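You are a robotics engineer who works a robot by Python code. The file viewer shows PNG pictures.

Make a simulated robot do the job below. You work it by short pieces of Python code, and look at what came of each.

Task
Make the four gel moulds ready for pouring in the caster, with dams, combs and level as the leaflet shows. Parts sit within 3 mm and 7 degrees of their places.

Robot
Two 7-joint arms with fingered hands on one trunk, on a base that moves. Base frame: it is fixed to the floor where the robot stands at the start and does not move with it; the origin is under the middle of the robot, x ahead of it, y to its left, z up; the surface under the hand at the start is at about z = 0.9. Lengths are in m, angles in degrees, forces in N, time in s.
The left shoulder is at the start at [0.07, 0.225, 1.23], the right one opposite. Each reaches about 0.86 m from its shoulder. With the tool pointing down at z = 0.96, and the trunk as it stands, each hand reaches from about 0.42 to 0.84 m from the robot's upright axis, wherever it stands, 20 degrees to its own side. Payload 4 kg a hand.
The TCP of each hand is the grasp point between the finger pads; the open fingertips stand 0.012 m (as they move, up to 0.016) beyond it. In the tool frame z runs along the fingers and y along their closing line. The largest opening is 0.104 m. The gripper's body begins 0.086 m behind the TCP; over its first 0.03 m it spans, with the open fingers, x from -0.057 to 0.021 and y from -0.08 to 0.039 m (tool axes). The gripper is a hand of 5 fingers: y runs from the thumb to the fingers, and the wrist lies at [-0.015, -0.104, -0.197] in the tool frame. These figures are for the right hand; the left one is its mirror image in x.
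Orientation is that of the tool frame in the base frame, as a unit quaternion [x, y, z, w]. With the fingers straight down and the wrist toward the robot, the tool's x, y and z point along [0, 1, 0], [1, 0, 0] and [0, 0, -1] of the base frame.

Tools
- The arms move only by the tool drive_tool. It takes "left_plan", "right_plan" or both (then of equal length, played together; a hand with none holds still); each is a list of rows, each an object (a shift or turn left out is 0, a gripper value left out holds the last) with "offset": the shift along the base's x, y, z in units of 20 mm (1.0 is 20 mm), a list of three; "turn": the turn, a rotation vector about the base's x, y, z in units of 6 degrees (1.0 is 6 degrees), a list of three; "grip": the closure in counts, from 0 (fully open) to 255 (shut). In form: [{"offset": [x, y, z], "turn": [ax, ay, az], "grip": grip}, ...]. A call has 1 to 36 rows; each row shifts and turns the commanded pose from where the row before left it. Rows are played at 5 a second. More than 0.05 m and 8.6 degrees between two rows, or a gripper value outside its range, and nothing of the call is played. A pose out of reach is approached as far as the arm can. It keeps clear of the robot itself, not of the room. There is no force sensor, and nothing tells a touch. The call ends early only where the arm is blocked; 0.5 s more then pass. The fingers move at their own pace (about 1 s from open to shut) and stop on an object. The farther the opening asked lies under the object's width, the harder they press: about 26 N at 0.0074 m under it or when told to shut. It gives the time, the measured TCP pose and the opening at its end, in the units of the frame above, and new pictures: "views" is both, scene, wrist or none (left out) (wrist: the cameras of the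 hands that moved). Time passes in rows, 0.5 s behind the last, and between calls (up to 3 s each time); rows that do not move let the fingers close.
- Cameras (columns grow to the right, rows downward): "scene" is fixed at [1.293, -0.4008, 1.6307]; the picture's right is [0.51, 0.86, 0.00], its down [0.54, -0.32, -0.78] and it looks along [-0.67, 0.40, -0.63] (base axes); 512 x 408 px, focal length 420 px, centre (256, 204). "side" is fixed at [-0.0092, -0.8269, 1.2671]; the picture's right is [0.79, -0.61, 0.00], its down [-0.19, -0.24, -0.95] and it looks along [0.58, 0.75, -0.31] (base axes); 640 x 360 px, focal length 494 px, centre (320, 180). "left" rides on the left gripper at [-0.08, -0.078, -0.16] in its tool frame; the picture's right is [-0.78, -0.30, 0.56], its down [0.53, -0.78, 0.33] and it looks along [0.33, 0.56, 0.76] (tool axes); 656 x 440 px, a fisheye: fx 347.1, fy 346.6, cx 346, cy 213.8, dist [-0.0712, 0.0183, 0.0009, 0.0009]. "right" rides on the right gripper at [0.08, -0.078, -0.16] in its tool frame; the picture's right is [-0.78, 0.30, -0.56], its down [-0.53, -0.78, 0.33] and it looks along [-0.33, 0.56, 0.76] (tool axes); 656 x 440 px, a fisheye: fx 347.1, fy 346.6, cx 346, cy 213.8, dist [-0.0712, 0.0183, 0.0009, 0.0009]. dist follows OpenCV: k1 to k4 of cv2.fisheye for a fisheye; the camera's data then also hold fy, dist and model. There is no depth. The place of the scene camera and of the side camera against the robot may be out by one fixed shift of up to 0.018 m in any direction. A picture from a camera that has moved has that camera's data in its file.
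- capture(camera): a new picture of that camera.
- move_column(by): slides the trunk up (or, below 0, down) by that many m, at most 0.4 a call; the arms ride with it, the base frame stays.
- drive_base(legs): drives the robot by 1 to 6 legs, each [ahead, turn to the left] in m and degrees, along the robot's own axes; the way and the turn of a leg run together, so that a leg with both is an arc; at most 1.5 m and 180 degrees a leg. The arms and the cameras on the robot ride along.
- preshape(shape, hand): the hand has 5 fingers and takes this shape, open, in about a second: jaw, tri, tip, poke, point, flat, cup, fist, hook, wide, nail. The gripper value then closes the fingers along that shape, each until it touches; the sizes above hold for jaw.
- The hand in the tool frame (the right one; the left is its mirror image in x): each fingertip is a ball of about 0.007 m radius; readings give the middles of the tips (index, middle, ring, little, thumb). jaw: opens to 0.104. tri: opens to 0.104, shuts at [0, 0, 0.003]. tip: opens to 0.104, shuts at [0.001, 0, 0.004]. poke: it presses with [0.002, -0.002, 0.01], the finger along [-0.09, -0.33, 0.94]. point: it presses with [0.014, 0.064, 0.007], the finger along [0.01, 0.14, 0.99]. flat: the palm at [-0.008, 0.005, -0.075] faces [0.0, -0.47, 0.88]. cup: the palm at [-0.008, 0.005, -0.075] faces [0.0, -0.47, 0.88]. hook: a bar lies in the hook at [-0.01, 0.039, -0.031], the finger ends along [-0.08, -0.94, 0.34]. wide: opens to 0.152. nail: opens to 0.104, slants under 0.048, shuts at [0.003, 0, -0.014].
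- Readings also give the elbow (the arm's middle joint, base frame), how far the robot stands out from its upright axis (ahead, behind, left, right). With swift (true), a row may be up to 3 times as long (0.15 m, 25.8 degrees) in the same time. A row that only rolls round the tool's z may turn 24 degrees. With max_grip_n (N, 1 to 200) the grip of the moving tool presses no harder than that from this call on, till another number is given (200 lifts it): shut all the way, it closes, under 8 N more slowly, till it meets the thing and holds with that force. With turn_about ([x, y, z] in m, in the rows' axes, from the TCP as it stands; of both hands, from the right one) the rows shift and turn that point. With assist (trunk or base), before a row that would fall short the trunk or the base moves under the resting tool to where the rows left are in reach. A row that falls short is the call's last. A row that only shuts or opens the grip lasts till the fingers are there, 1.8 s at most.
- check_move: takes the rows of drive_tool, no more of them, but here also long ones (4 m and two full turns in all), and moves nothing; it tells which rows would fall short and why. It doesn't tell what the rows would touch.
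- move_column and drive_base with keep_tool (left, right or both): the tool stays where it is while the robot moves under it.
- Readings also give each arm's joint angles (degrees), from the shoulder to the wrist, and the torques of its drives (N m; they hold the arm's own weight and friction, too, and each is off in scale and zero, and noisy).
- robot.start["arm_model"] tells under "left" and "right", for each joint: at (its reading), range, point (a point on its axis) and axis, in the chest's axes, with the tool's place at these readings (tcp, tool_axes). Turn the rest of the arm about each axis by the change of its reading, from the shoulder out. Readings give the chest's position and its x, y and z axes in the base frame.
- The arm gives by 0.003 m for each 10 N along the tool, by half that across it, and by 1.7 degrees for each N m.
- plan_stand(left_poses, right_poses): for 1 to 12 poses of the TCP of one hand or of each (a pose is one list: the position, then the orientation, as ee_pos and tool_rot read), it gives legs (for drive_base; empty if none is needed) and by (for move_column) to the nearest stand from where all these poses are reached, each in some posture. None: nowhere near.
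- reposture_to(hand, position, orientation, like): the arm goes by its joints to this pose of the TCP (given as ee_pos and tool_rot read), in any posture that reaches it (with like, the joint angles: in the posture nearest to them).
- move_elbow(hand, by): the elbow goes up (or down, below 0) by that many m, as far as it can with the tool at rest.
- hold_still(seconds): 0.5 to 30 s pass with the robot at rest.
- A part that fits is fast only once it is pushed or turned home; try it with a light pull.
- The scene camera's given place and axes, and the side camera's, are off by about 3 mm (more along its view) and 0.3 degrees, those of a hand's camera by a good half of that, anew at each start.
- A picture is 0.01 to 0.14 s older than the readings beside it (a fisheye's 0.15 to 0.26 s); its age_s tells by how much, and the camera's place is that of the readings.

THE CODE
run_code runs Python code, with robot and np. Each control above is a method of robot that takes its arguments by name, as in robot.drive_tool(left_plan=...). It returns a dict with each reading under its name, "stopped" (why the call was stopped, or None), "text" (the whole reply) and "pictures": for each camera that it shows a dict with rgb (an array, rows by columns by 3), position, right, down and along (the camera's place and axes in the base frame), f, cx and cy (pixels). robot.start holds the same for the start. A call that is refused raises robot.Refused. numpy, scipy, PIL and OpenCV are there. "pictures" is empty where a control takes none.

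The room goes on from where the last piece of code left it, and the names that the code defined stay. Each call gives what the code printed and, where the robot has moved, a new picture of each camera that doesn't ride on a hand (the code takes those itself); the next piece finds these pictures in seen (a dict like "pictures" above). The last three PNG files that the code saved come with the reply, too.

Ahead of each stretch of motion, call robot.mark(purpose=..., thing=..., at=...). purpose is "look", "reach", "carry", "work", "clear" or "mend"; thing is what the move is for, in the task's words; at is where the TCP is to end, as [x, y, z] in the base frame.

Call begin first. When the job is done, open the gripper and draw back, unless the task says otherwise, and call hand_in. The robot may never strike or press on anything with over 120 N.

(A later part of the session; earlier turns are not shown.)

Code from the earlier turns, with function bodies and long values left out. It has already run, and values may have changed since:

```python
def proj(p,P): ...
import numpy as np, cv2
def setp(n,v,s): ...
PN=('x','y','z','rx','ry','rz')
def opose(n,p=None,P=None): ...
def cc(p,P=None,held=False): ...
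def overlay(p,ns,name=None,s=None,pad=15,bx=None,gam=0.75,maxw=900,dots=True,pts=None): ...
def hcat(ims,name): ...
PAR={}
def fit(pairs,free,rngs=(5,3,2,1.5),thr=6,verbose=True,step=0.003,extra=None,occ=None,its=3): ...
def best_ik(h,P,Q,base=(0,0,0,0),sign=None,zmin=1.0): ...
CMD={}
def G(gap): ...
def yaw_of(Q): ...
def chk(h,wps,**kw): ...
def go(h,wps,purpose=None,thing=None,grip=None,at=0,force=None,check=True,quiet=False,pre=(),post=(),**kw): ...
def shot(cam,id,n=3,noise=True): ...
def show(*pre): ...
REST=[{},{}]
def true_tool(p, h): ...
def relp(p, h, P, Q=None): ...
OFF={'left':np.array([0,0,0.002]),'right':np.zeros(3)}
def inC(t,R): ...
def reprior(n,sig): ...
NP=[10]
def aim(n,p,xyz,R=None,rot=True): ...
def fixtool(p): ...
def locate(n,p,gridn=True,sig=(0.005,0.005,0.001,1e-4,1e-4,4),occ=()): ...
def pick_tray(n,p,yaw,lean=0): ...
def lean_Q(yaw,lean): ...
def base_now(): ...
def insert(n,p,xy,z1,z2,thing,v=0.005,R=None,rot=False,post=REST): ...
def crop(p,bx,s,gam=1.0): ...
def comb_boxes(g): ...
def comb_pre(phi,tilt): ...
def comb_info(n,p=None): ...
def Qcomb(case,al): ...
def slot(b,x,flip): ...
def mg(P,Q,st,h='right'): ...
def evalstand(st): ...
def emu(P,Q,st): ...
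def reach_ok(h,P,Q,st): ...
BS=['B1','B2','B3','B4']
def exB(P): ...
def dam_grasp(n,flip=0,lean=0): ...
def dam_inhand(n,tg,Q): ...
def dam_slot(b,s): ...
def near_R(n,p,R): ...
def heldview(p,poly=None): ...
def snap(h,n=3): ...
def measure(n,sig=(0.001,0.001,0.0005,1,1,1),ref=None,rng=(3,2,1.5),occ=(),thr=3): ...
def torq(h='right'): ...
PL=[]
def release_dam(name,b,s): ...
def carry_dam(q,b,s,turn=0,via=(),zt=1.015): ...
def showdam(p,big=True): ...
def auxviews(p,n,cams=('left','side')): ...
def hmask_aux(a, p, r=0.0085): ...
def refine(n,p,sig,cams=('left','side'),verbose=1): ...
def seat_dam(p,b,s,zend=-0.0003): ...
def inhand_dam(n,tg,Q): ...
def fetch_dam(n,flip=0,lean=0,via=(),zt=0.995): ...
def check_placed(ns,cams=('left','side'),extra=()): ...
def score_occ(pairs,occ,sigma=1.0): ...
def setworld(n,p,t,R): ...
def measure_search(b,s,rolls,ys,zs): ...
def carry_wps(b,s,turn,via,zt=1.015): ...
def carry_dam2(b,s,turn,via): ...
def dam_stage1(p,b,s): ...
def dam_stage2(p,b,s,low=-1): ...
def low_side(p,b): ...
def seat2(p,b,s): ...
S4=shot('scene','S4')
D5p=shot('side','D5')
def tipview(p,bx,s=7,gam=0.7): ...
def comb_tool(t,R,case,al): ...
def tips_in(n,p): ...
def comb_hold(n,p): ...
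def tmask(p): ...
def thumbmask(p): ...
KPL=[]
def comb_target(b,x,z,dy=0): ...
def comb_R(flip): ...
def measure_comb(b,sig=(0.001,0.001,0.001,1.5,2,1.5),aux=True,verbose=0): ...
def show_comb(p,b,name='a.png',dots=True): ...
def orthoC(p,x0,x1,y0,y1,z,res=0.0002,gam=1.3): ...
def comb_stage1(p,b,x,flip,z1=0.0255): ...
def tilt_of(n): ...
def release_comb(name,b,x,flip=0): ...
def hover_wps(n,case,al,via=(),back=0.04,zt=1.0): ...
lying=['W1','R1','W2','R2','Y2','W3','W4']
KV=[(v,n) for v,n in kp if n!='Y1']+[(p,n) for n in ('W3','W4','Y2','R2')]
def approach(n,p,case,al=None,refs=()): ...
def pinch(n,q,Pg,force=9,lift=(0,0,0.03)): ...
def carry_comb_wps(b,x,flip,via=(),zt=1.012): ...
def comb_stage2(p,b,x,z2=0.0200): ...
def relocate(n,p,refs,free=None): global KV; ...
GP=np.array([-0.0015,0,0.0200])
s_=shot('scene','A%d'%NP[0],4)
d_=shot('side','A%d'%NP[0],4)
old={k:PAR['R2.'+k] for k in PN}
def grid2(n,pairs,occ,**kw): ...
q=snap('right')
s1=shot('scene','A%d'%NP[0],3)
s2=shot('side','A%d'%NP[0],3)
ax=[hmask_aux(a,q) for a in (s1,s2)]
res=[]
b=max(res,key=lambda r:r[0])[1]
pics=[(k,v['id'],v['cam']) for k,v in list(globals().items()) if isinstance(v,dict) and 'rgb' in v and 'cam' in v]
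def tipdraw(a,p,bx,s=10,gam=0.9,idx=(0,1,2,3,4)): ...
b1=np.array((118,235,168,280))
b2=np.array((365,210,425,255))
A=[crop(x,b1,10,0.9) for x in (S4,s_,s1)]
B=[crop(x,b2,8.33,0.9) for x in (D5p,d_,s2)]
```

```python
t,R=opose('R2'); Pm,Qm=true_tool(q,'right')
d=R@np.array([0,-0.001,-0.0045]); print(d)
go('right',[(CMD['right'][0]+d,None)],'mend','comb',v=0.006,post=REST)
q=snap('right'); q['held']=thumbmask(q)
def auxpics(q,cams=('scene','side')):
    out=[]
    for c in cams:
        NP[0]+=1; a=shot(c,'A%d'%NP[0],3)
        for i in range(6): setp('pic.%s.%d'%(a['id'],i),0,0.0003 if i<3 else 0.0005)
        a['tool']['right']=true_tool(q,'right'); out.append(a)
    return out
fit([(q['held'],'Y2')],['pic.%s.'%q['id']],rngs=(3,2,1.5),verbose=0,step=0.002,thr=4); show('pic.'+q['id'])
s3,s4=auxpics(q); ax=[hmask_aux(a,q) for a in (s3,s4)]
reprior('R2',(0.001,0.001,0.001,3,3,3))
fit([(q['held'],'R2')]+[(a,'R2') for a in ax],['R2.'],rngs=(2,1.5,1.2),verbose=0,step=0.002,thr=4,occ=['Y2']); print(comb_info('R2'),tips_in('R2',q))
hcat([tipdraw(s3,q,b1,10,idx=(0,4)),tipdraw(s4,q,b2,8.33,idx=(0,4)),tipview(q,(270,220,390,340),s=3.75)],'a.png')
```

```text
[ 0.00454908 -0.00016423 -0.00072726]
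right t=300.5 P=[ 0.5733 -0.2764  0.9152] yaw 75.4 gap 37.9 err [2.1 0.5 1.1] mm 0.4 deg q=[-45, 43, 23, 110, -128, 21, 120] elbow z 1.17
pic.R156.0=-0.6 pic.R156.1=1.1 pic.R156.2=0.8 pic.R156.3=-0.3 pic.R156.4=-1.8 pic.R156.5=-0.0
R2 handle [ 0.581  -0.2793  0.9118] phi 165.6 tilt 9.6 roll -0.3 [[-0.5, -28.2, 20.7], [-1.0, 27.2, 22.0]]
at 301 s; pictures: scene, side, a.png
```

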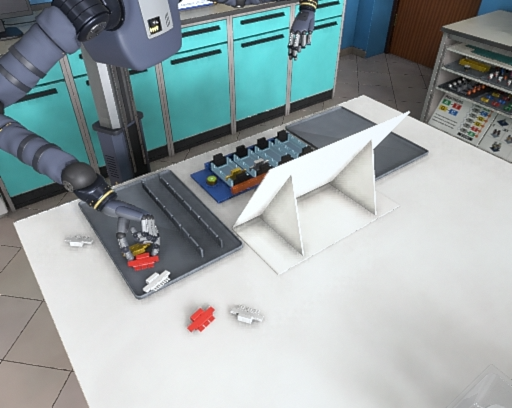

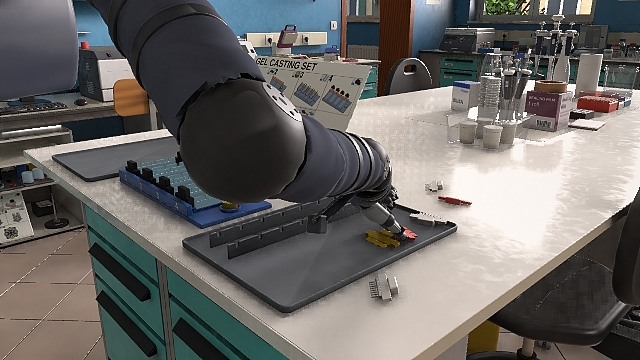

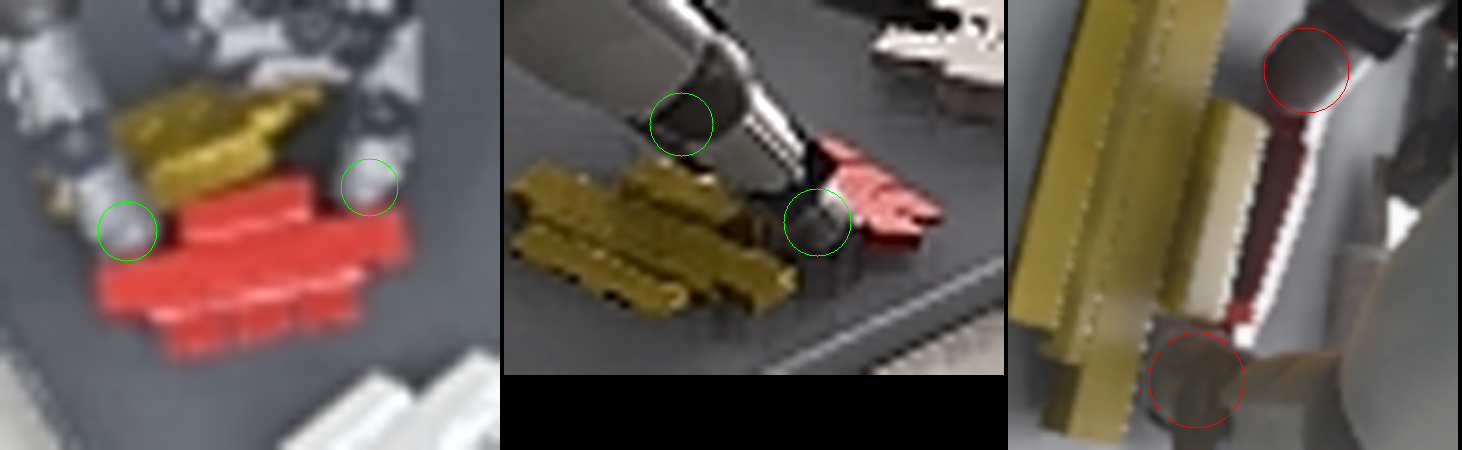

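```python
Pg=true_tool(q,'right')[0]
p=pinch('R2',q,Pg)
print({k:round(PAR['KH.'+k],4) for k in PN})
```

```text
right t=301.4 P=[ 0.5733 -0.2764  0.9151] yaw 75.4 gap 24.3 err [2.1 0.5 1. ] mm 0.3 deg q=[-45, 43, 23, 110, -128, 21, 120] elbow z 1.17
[[-0.0002, 0.0197, 0.0044], [-0.0005, -0.0222, 0.0035]]
right t=303.0 P=[ 0.5718 -0.2776  0.9442] yaw 75.4 gap 25.8 err [ 0.6 -0.7  0.1] mm 0.3 deg q=[-48, 43, 28, 114, -127, 26, 121] elbow z 1.18
R159/KH n47 m0.19
KH.x=-13.5(1.0) KH.y=-0.9(0.9) KH.z=20.1(1.7) KH.rx=0.5(2.3) KH.ry=-0.4(1.6) KH.rz=-0.4(0.9)
[[0.7, -20.9, 21.1], [-0.9, 20.3, 22.4]] KH handle [ 0.578  -0.2798  0.942 ] phi 165.1 tilt 9.9 roll -0.7
{'x': -0.0135, 'y': -0.0009, 'z': 0.0201, 'rx': 0.4536, 'ry': -0.4119, 'rz': -0.4376}
at 303 s; pictures: scene, side, a.png
```

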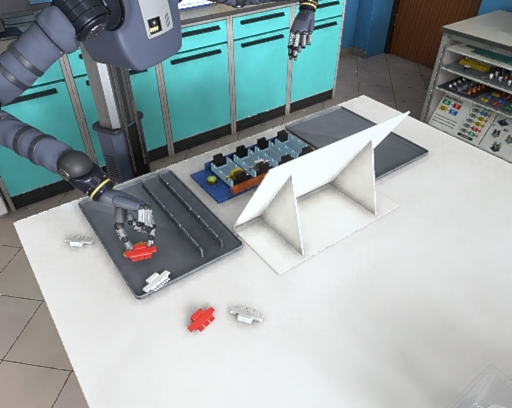

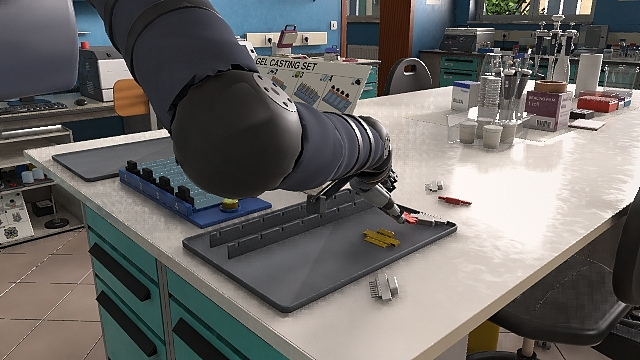

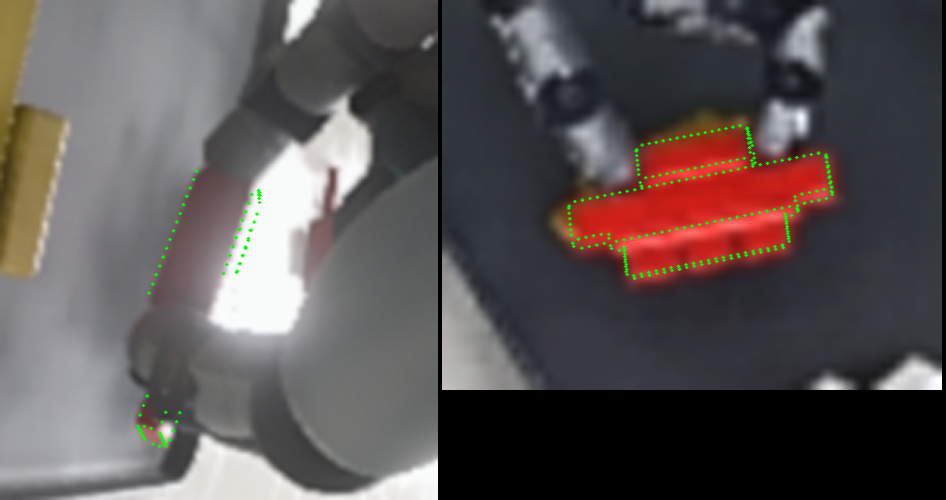

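```python
lying.remove('R2')
wps=carry_comb_wps(1,1,1)
for w_ in wps: print(np.round(w_[0],3), None if w_[1] is None else w_[1].round(2).tolist())
print(chk('right',wps))
print(best_ik('right',wps[-1][0],wps[-1][1],base_now()))
print(OFF, KPL, PL, BS)
```

```text
[0.418 0.212 0.97 ] 96 [-0.62 -0.06 -0.78]
[ 0.561 -0.267  1.002] None
[0.418 0.212 1.012] [[-0.78, -0.1, -0.62], [-0.08, 1.0, -0.06], [0.63, 0.0, -0.78]]
[0.418 0.212 0.97 ] [[-0.78, -0.1, -0.62], [-0.08, 1.0, -0.06], [0.63, 0.0, -0.78]]
19 rows: every row is in reach
right fingertips at the last pose, as now bent (base frame): [[0.416, 0.231, 0.969], [0.462, 0.211, 1.009], [0.478, 0.211, 1.005], [0.491, 0.211, 1.001], [0.42, 0.19, 0.97]]
{'stopped': None, 'text': 'every row is in reach\nright fingertips at the last pose, as now bent (base frame): [[0.416, 0.231, 0.969], [0.462, 0.211, 1.009], [0.478, 0.211, 1.005], [0.491, 0.211, 1.001], [0.42, 0.19, 0.97]]', 'every row is in reach': '', 'right fingertips at the last pose, as now bent (base frame)': [[0.416, 0.231, 0.969], [0.462, 0.211, 1.009], [0.478, 0.211, 1.005], [0.491, 0.211, 1.001], [0.42, 0.19, 0.97]], 'pictures': {}}
(46, array([ 59.,  23., -77.,  63., 117., -60., -30.]), array([ 0.46, -0.16,  1.19]))
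{'left': array([ 0.0007,  0.0015, -0.001 ]), 'right': array([0.001 , 0.0005, 0.0008])} ['K4f', 'K3f'] ['F4', 'F3', 'F2', 'F1', 'N1', 'N2', 'N3', 'N4'] ['B1', 'B2', 'B3', 'B4']
at 303 s; pictures: scene, side
```

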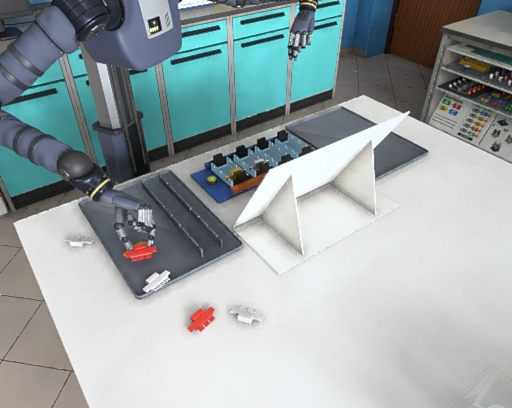

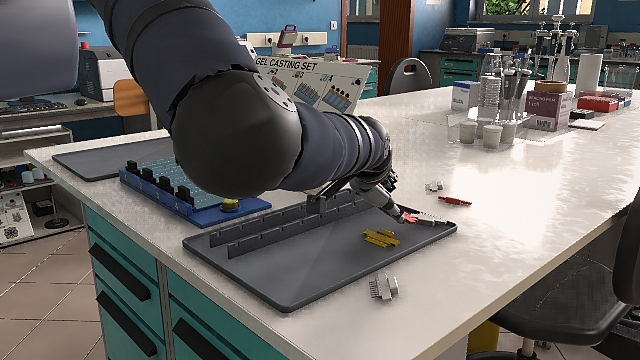

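```python
OFF['right']=np.array([0.002,0,0.0015])
go('right',carry_comb_wps(1,1,1),'carry','comb',post=REST,blend=1.0)
p=measure_comb(1,sig=(0.002,0.002,0.002,3,5,2)); show_comb(p,1)
print(np.array(comb_target(1,1,0.036))*1000)
```

```text
[0.417 0.212 0.97 ] 96 [-0.62 -0.06 -0.78]
right t=307.3 P=[0.4191 0.2116 0.9714] yaw 95.8 gap 24.8 err [ 1.6 -0.7  1.9] mm 0.1 deg q=[40, 11, -32, 63, -101, 84, 153] elbow z 1.11
R161 in C [33.5 40.2 36.4] [   0.26   -3.81 -179.23] | pic [0.1, 0.0, -0.0, 0.4, 0.4, -0.5]
refined [33.7 40.2 36.8] [  -0.43   -3.48 -179.32] tips [[0.3, -20.6, 20.8], [-0.7, 20.6, 22.6]]
[34.52897865 39.71779086 36.        ]
at 307 s; pictures: scene, side, a.png
```

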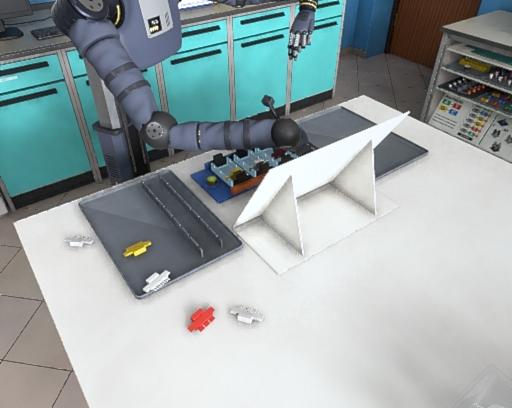

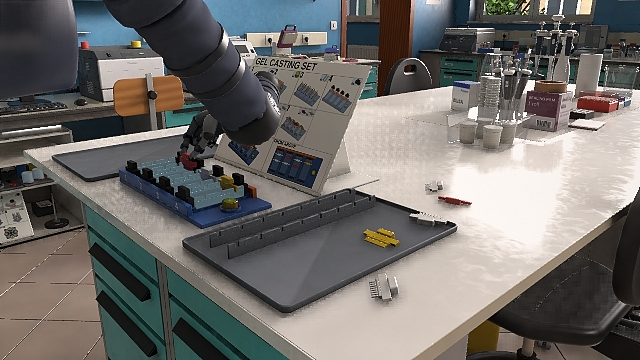

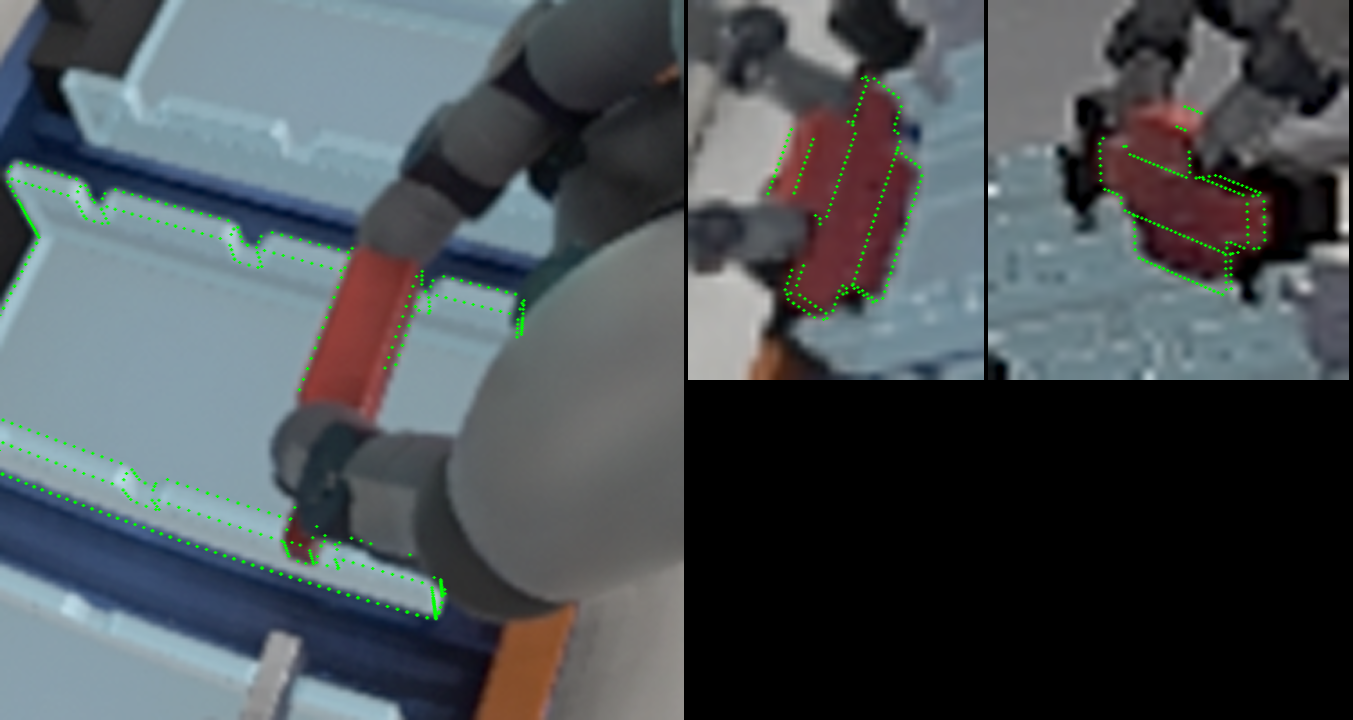

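```python
print([j['range'] for j in robot.start['arm_model']['right']['joints']] if 'joints' in robot.start['arm_model']['right'] else robot.start['arm_model']['right'].keys())
a_=aim('KH',p,comb_target(1,1,0.020),comb_R(1)); print(a_[1][:,2]); r_=chk('right',[a_])
if 'every row is in reach' in r_['text']:
    p=comb_stage1(p,1,1,1); show_comb(p,1)
```

```text
dict_keys(['at', 'range', 'point', 'axis', 'slides', 'tcp', 'tool_axes'])
[-0.57504946 -0.05477822 -0.81628271]
1 rows: every row is in reach
right fingertips at the last pose, as now bent (base frame): [[0.415, 0.231, 0.951], [0.458, 0.212, 0.995], [0.476, 0.212, 0.991], [0.488, 0.211, 0.989], [0.419, 0.19, 0.952]]
right t=309.2 P=[0.4186 0.2108 0.9595] yaw 95.0 gap 24.7 err [ 1.8 -1.1  1.1] mm 0.2 deg q=[39, 12, -33, 65, -104, 81, 154] elbow z 1.10
torques [14.82 -1.57  3.52  4.88  0.68 -0.16 -0.12]
R164 in C [34.8 39.2 25.4] [  -0.23   -1.98 -179.02] | pic [0.7, 0.5, -1.3, -0.0, 0.3, -1.0]
refined [34.7 39.2 25.7] [  -0.44   -2.1  -178.86] tips [[0.2, -20.7, 20.5], [-0.9, 20.5, 21.6]]
at 309 s; pictures: scene, side, a.png
```

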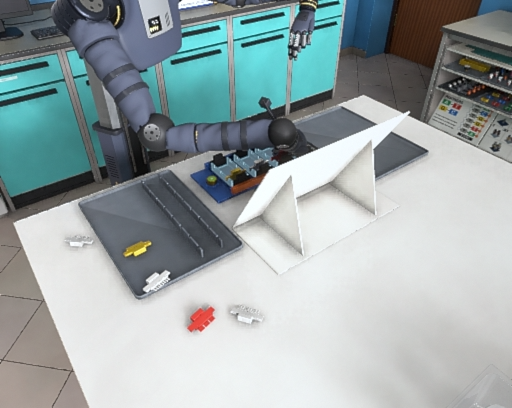

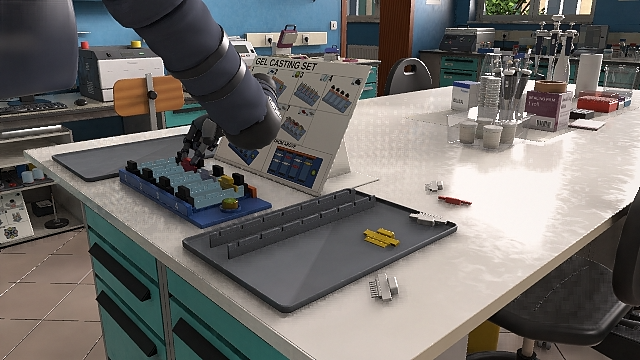

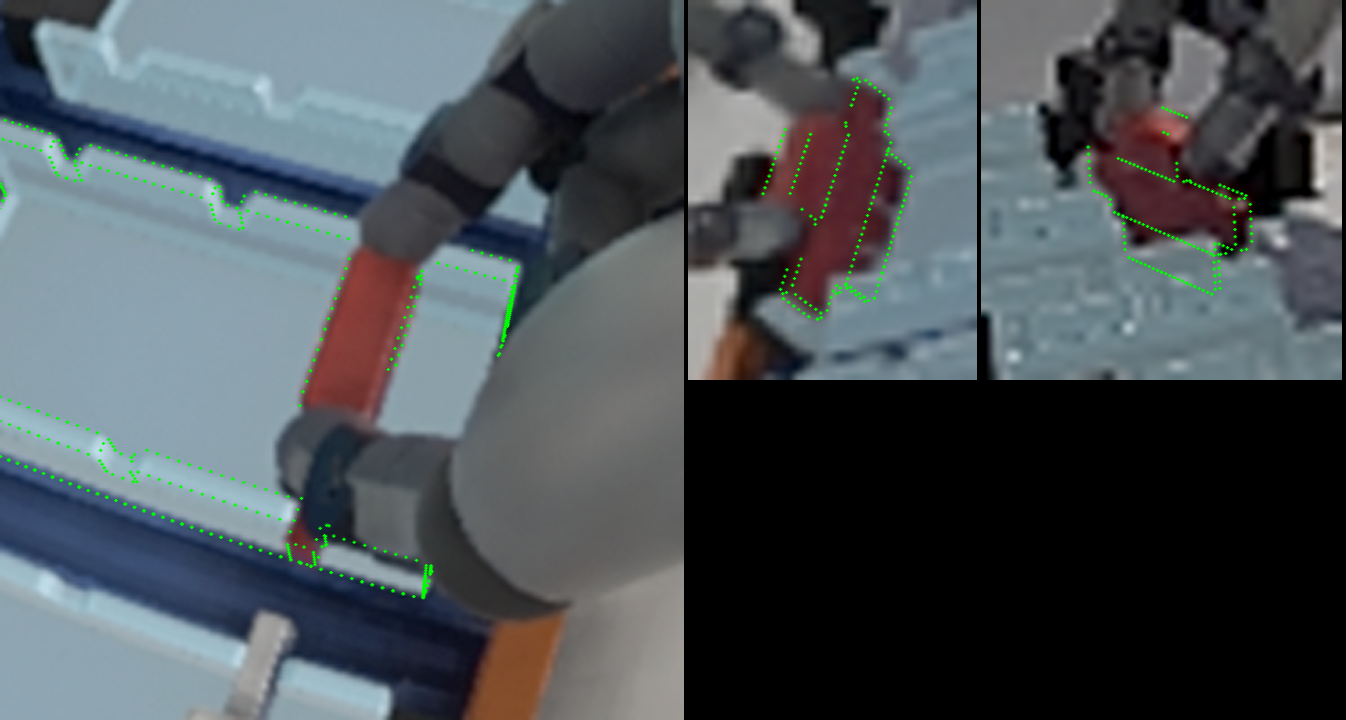

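```python
p=comb_stage2(p,1,1); show_comb(p,1)
```

```text
right t=311.1 P=[0.4181 0.2125 0.9552] yaw 95.0 gap 26.0 err [1.5 0.1 2.5] mm 0.1 deg q=[39, 12, -34, 64, -104, 81, 153] elbow z 1.11
torques [13.66 -1.32  2.98  4.54  0.5  -0.2  -0.17]
R167 in C [34.5 39.8 20.3] [  -0.29   -1.84 -178.85] | pic [-0.2, -0.5, -1.4, 0.6, 0.2, -0.3]
refined [34.6 39.9 20.4] [  -0.85   -1.38 -178.92] tips [[-0.4, -19.6, 20.6], [0.3, 19.8, 21.4]]
at 311 s; pictures: scene, side, a.png
```

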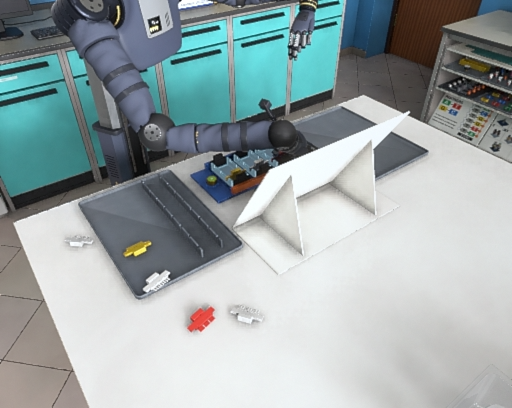

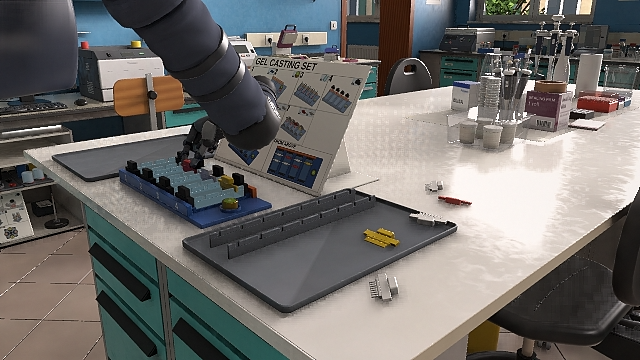

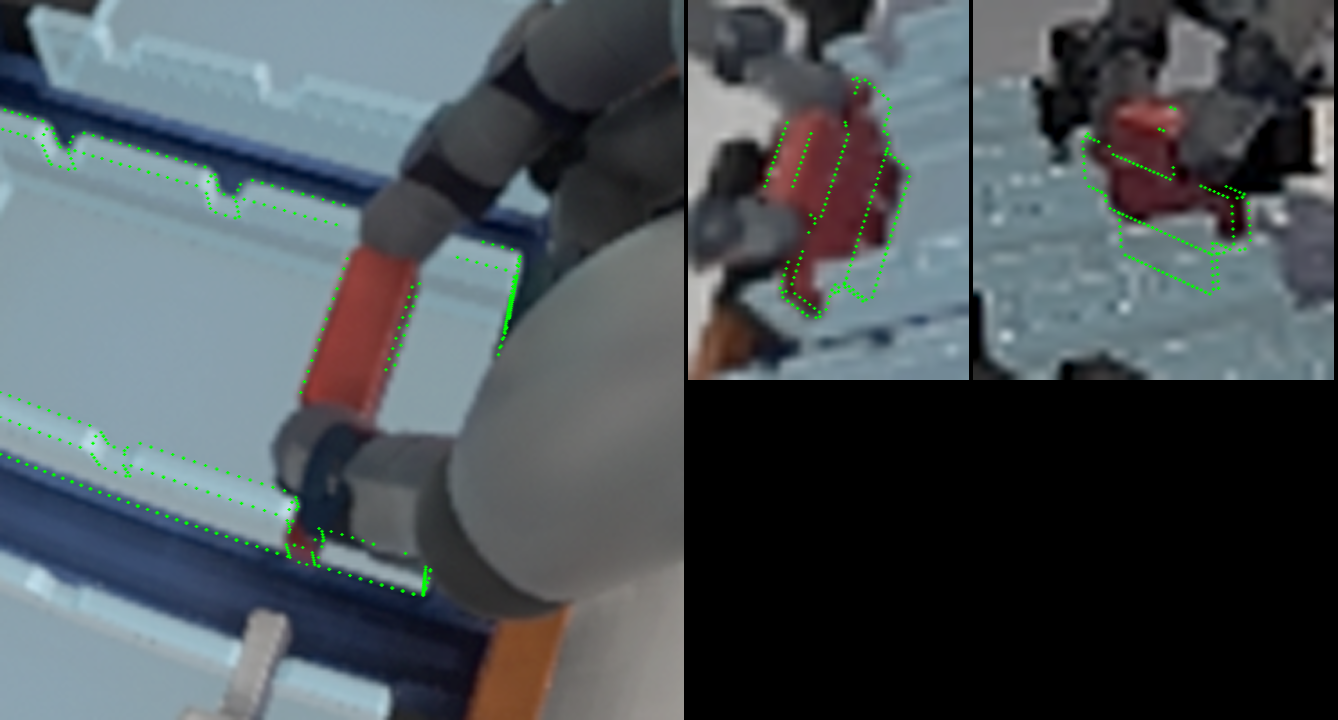

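```python
print(robot.start['arm_model']['right']['range'])
for n in lying: print(comb_info(n))
OFF['right']=np.array([0.0015,0.0003,0.001])
for al in (40,43,46):
    Pg,Qg=comb_tool(*opose('W2'),'B',al); Ps,Qs=comb_tool(*slot(0,0.035,1),'B',al)
    w1=hover_wps('W2','B',al)
    wps=w1+[(Pg,Qg),(Pg+[0,0,0.09],Qg),((Ps[0],Ps[1],1.012),Qs),(Ps,Qs)]
    print(al,'lean',np.degrees(np.arccos(-Qg[2,2])).round(1),yaw_of(Qg),Pg.round(3)); r_=chk('right',wps)
    print(best_ik('right',Pg,Qg,base_now()),best_ik('right',Ps,Qs,base_now(),-1))
```

```text
[[-66.0, 170.0], [-23.0, 147.0], [-147.0, 147.0], [2.0, 144.0], [-164.0, 164.0], [-115.0, 115.0], [-172.0, 172.0]]
W1 handle [ 0.8487 -0.1559  0.9085] phi -48.3 tilt 7.6 roll 1.6
R1 handle [ 0.7917 -0.2374  0.9079] phi -159.6 tilt 12.8 roll -0.2
W2 handle [ 0.6564 -0.2819  0.9114] phi -155.2 tilt -3.4 roll -0.6
Y2 handle [ 0.5568 -0.2824  0.9114] phi 2.4 tilt 9.1 roll -0.5
W4 handle [ 0.4486 -0.4023  0.9092] phi -38.5 tilt 12.2 roll 0.0
40 lean 53.4 114.79907339388924 [ 0.652 -0.284  0.915]
36 rows: every row is in reach
right fingertips at the last pose, as now bent (base frame): [[0.411, 0.31, 0.954], [0.458, 0.292, 0.995], [0.476, 0.291, 0.989], [0.488, 0.291, 0.986], [0.415, 0.27, 0.955]]
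(65, array([ 14.,  82., -68.,  72.,  24.,  46., -24.]), array([ 0.37, -0.47,  1.29])) (28, array([ 66.,   5., -90.,  34., 135., -61., -41.]), array([ 0.43, -0.06,  1.21]))
43 lean 50.4 114.79907339388924 [ 0.652 -0.284  0.915]
36 rows: every row is in reach
right fingertips at the last pose, as now bent (base frame): [[0.413, 0.31, 0.954], [0.461, 0.292, 0.992], [0.479, 0.292, 0.986], [0.491, 0.292, 0.983], [0.417, 0.271, 0.955]]
(65, array([  2.,  82., -51.,  72.,  14.,  44., -15.]), array([ 0.37, -0.48,  1.29])) (25, array([ 65.,   2., -90.,  27., 138., -66., -44.]), array([ 0.42, -0.04,  1.21]))
46 lean 47.4 114.79907339388924 [ 0.653 -0.284  0.915]
36 rows: every row is in reach
right fingertips at the last pose, as now bent (base frame): [[0.412, 0.31, 0.954], [0.463, 0.292, 0.99], [0.48, 0.292, 0.982], [0.492, 0.292, 0.979], [0.416, 0.27, 0.955]]
(64, array([  8.,  83., -57.,  72.,  11.,  43., -10.]), array([ 0.37, -0.48,  1.29])) (14, array([ 57.,  -8., -21.,  16.,  72., -81., -44.]), array([ 0.38, -0.01,  1.19]))
at 311 s; pictures: scene, side
```

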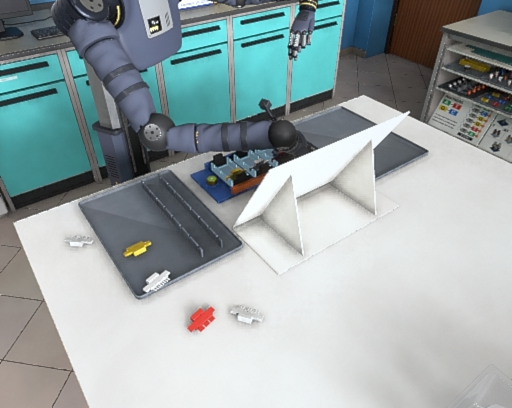

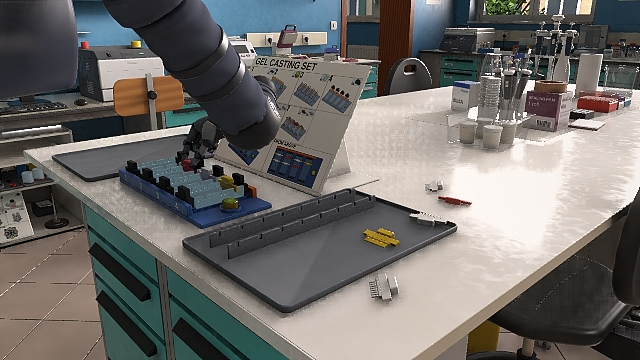

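```python
release_comb('K2f',1,1)
go('right',hover_wps('W2','B',43),'reach','comb',grip=G(0.042),at=4,post=REST)
p=snap('right'); relocate('W2',p,['Y2','R1'])
overlay(p,['W2','Y2','R1'],'a.png',pad=30)
V=check_placed(['K2f'])
hcat([overlay(v,['K2f'],maxw=500,pad=20) for v in V],'b.png')
```

```text
right t=312.6 P=[0.4186 0.2128 0.9556] yaw 95.0 gap 40.2 err [2.  0.4 2.9] mm 0.1 deg q=[39, 12, -34, 64, -104, 81, 153] elbow z 1.11
right t=317.1 P=[ 0.6357 -0.2924  0.9508] yaw 114.7 gap 39.9 err [ 1.5 -0.4  1.2] mm 0.3 deg q=[-22, 43, 34, 80, -74, 68, 36] elbow z 1.13
pic.R170.0=-0.0 pic.R170.1=0.9 pic.R170.2=-0.1 pic.R170.3=-0.7 pic.R170.4=1.4 pic.R170.5=-1.5
W2 handle [ 0.6567 -0.2822  0.9114] phi -155.2 tilt -3.4 roll 0.0 [[-39.0, -25.5, 35.1], [-38.7, 30.8, 35.9]]
K2f [35.1 40.1 20.4] [ 0.09 -0.23  0.06]
at 317 s; pictures: scene, side, a.png, b.png
```

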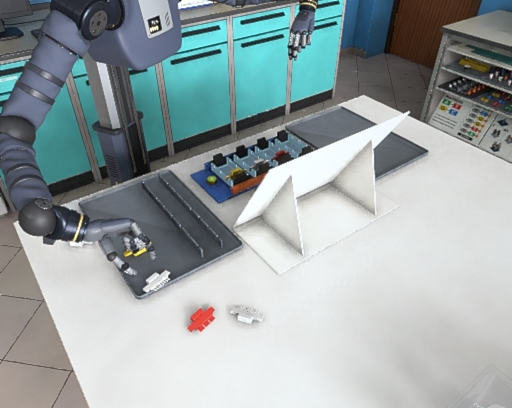

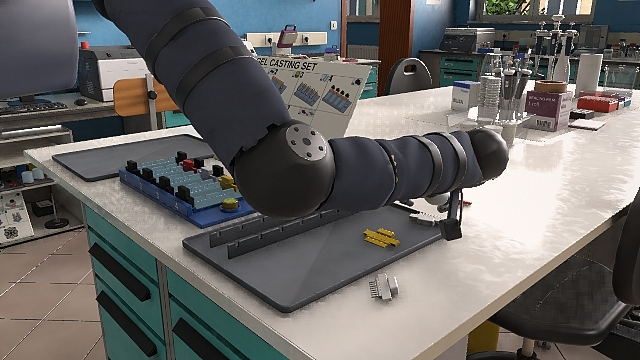

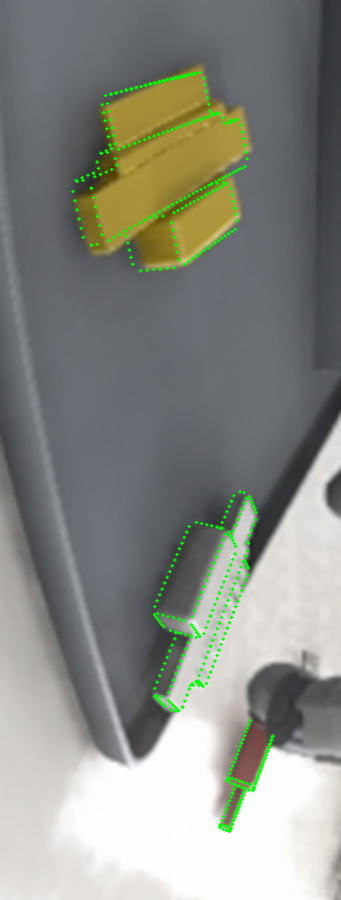

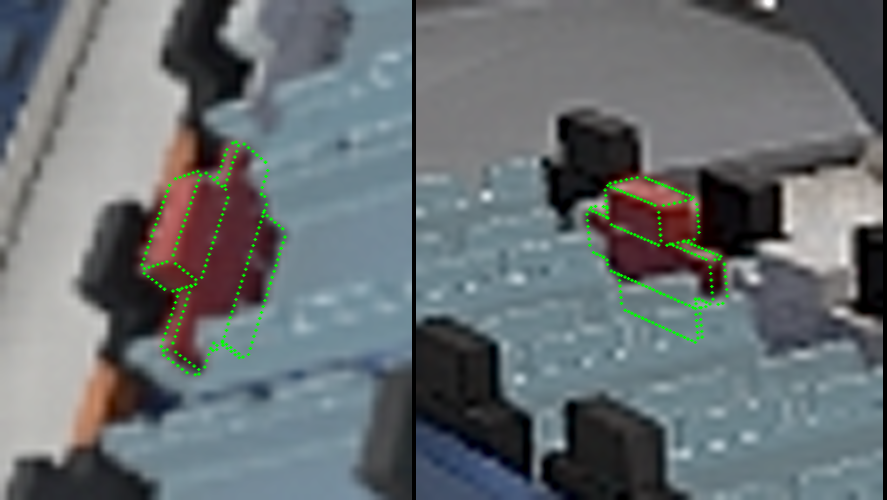

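```python
s5,s6=auxpics(p); ax=[hmask_aux(a,p) for a in (s5,s6)]
KV=[(v,m) for v,m in KV if m!='Y2']+[(p,'Y2'),(ax[0],'Y2'),(ax[1],'Y2'),(ax[0],'W2'),(ax[0],'R1')]
reprior('Y2',(0.003,0.003,0.001,2,2,3))
use=[(v,m) for v,m in KV if m in lying]
fit(use,[m+'.' for m in lying]+['pic.%s.'%p['id']],rngs=(3,2,1.5,1.2),verbose=0,step=0.002,thr=4); show('pic.'+p['id'])
for n in lying: print(comb_info(n))
print(tips_in('W2',p), p['tips']['right'][[0,4]])
hcat([overlay(p,['Y2'],maxw=450,pad=10),overlay(p,['W2'],maxw=350,pad=10),overlay(s5,['W2'],maxw=500,pad=14)],'a.png')
```

```text
pic.R170.0=0.6 pic.R170.1=0.6 pic.R170.2=-0.3 pic.R170.3=-0.7 pic.R170.4=1.0 pic.R170.5=-0.4
W1 handle [ 0.8486 -0.1559  0.9084] phi -48.3 tilt 7.6 roll 1.6
R1 handle [ 0.7915 -0.2376  0.9077] phi -159.5 tilt 12.2 roll -0.3
W2 handle [ 0.6564 -0.282   0.9118] phi -155.4 tilt -3.2 roll 0.1
Y2 handle [ 0.5564 -0.2788  0.9119] phi 7.8 tilt 10.1 roll 0.5
W4 handle [ 0.4486 -0.4023  0.9092] phi -38.5 tilt 12.2 roll 0.0
[[-39.1, -25.4, 35.4], [-38.7, 30.9, 36.0]] [[ 0.0003  0.0272  0.0034]
 [ 0.0003 -0.0291  0.0027]]
at 317 s; pictures: a.png
```

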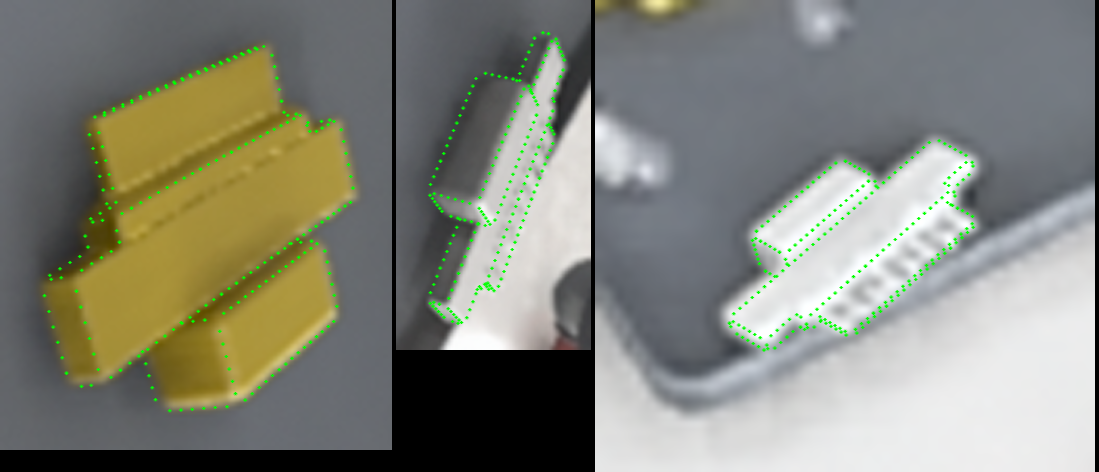

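```python
def approach2(n,p,case,refs=(),gz=0.0218,cams=('scene','side'),al=None,gx=-0.0012):
    t,R=opose(n); Qn=true_tool(p,'right')[1]
    if al is None: z=R.T@Qn[:,2]; al=np.degrees(np.arctan2(z[0],-z[2]))
    Pg,Qg=comb_tool(t,R,case,al); print('alpha',round(al,1))
    Pa=Pg+R@[gx-GP[0],0,gz-GP[2]]
    go('right',[relp(p,'right',Pa,Qg)],'reach','comb',v=0.012,grip=G(0.039),post=REST)
    q=snap('right'); q['held']=thumbmask(q)
    fit([(q['held'],n)]+[(q,r) for r in refs],['pic.%s.'%q['id']],rngs=(4,3,2,1.5),verbose=0,step=0.002,thr=4); show('pic.'+q['id']); print(tips_in(n,q))
    A=auxpics(q,cams); q['aux']=A
    ims=[overlay(q['held'],[n],bx=(270,200,410,360),maxw=420)]
    for a in A:
        u=proj(cc(a),opose(n)[0]+R@[0,0,0.012])[0]; r_=24 if a['cam']=='scene' else 28
        bx=np.array([u[0]-r_,u[1]-r_,u[0]+r_,u[1]+r_]).astype(int); ims.append(tipdraw(a,q,bx,10 if a['cam']=='scene' else 8.5,idx=(0,4)))
    hcat(ims,'a.png'); return q,Pg,Qg
q,Pg,Qg=approach2('W2',p,'B',refs=['Y2'])
```

```text
alpha 43.1
right t=318.8 P=[ 0.6489 -0.2853  0.914 ] yaw 114.6 gap 38.2 err [ 1.2 -1.4  1. ] mm 0.4 deg q=[-15, 41, 29, 72, -76, 67, 30] elbow z 1.11
pic.R175.0=-0.6 pic.R175.1=1.0 pic.R175.2=-0.4 pic.R175.3=-0.8 pic.R175.4=-0.4 pic.R175.5=0.0
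[[-0.1, -26.0, 21.5], [-1.5, 29.1, 22.9]]
at 319 s; pictures: scene, side, a.png
```

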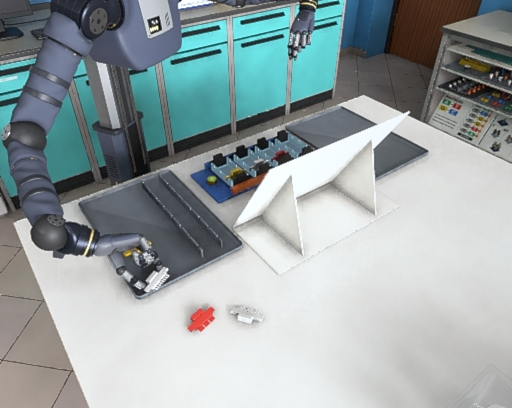

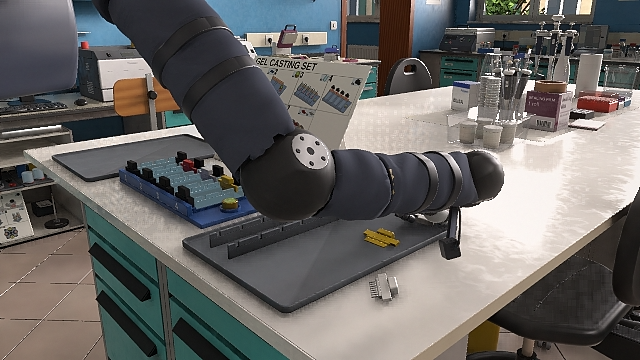

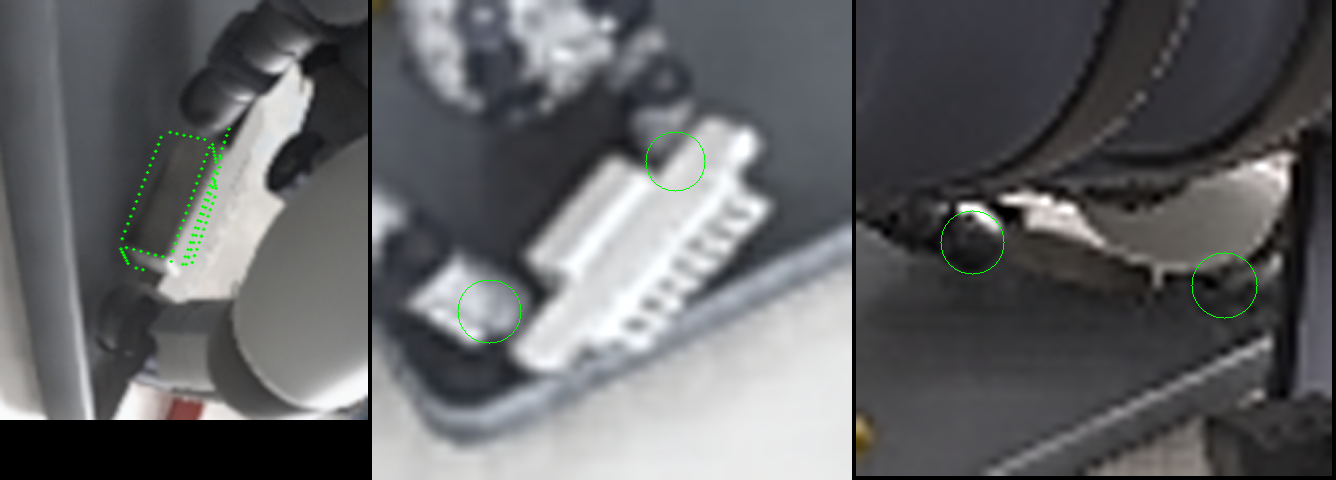

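```python
oldW={k:PAR['W2.'+k] for k in PN}
A=q['aux']; bx=np.array((132,255,182,302))
hcat([overlay(s5,['W2'],bx=tuple(bx),maxw=600),overlay(A[0],['W2'],bx=tuple(bx),maxw=600)],'a.png')
hcat([crop(q,(270,190,420,370),5,0.7),crop(A[1],(400,200,460,240),10,0.6)],'b.png')
print(q['tips']['right'], torq())
```

```text
[[ 0.0007  0.0269  0.0041]
 [-0.0086 -0.0044 -0.0462]
 [-0.0246 -0.0079 -0.0549]
 [-0.0356 -0.0082 -0.0621]
 [ 0.0007 -0.0282  0.0023]] [ 3.46 12.09  4.95  3.73  0.56 -0.14  0.  ]
at 319 s; pictures: a.png, b.png
```

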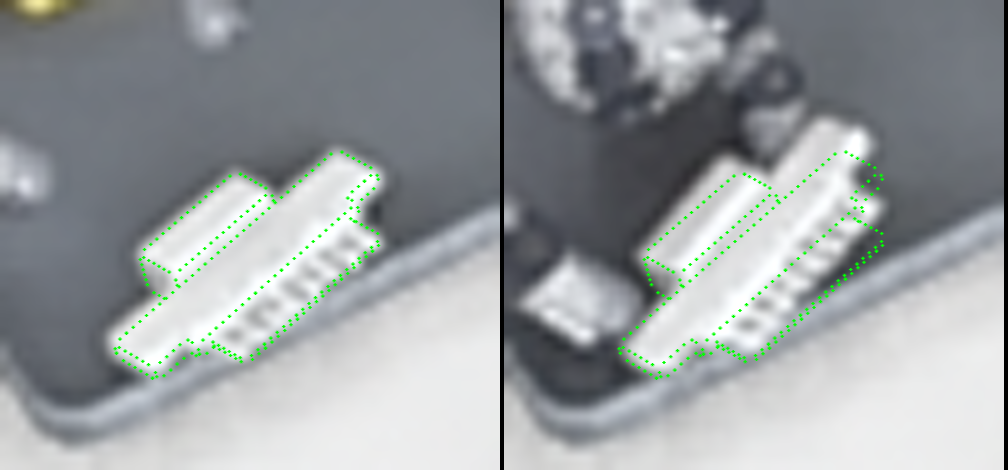

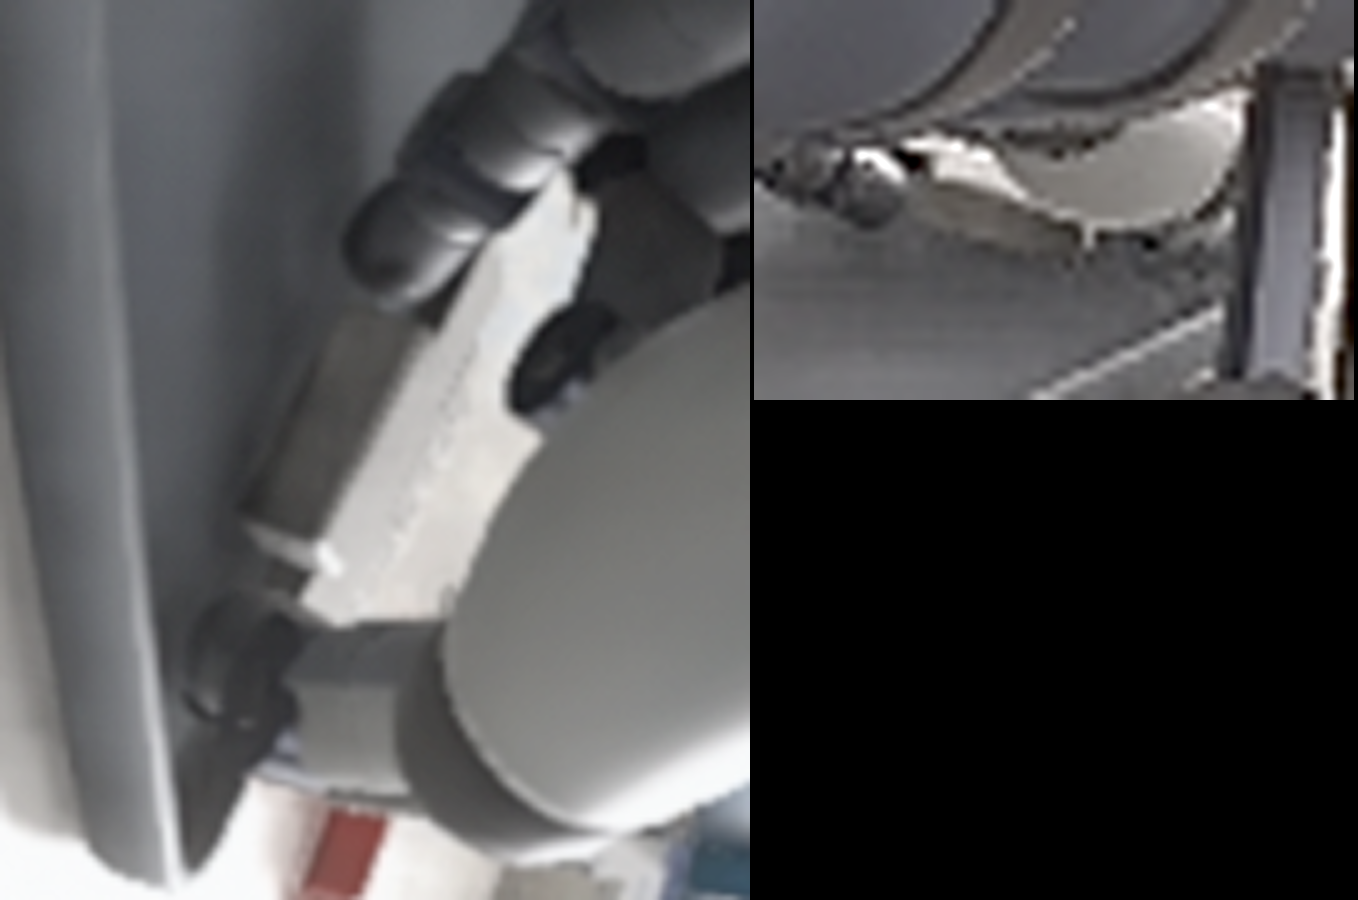

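```python
t,R=opose('W2'); hd=R[:,2].copy(); hd[2]=0; hd/=np.linalg.norm(hd)
go('right',[(CMD['right'][0]+hd*0.005+[0,0,0.0008],None)],'mend','comb',v=0.004,post=REST)
def relook(n,refs,cams=('scene','side'),sig=(0.003,0.003,0.001,4,4,4)):
    q=snap('right'); q['held']=thumbmask(q)
    if refs: fit([(q,r) for r in refs],['pic.%s.'%q['id']],rngs=(3,2,1.5),verbose=0,step=0.002,thr=4); show('pic.'+q['id'])
    A=auxpics(q,cams); ax=[hmask_aux(a,q) for a in A]; q['aux']=A; q['ax']=ax
    reprior(n,sig)
    fit([(q['held'],n)]+[(a,n) for a in ax],[n+'.'],rngs=(3,2,1.5,1.2),verbose=0,step=0.002,thr=4); print(comb_info(n),tips_in(n,q))
    ims=[overlay(q['held'],[n],bx=(270,200,410,360),maxw=480)]
    t,R=opose(n)
    for a in A:
        u=proj(cc(a),t+R@[0,0,0.012])[0]; r_=24 if a['cam']=='scene' else 28
        bx=np.array([u[0]-r_,u[1]-r_,u[0]+r_,u[1]+r_]).astype(int); ims.append(tipdraw(a,q,bx,10 if a['cam']=='scene' else 8.5,idx=(0,4)))
        if a['cam']=='scene': ims.append(overlay(a,[n],bx=tuple(bx),maxw=480))
    hcat(ims,'a.png'); return q
q=relook('W2',['Y2'],cams=('scene',))
```

```text
right t=319.9 P=[ 0.6457 -0.2862  0.9148] yaw 114.6 gap 38.9 err [ 2.5 -0.2  1. ] mm 0.4 deg q=[-17, 41, 30, 74, -76, 67, 31] elbow z 1.11
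pic.R178.0=-0.1 pic.R178.1=1.1 pic.R178.2=-0.4 pic.R178.3=-0.8 pic.R178.4=0.1 pic.R178.5=0.4
W2 handle [ 0.6564 -0.2807  0.9116] phi -155.9 tilt -3.8 roll 0.0 [[-1.2, -25.1, 27.0], [-2.6, 30.0, 27.9]]
at 320 s; pictures: scene, side, a.png
```

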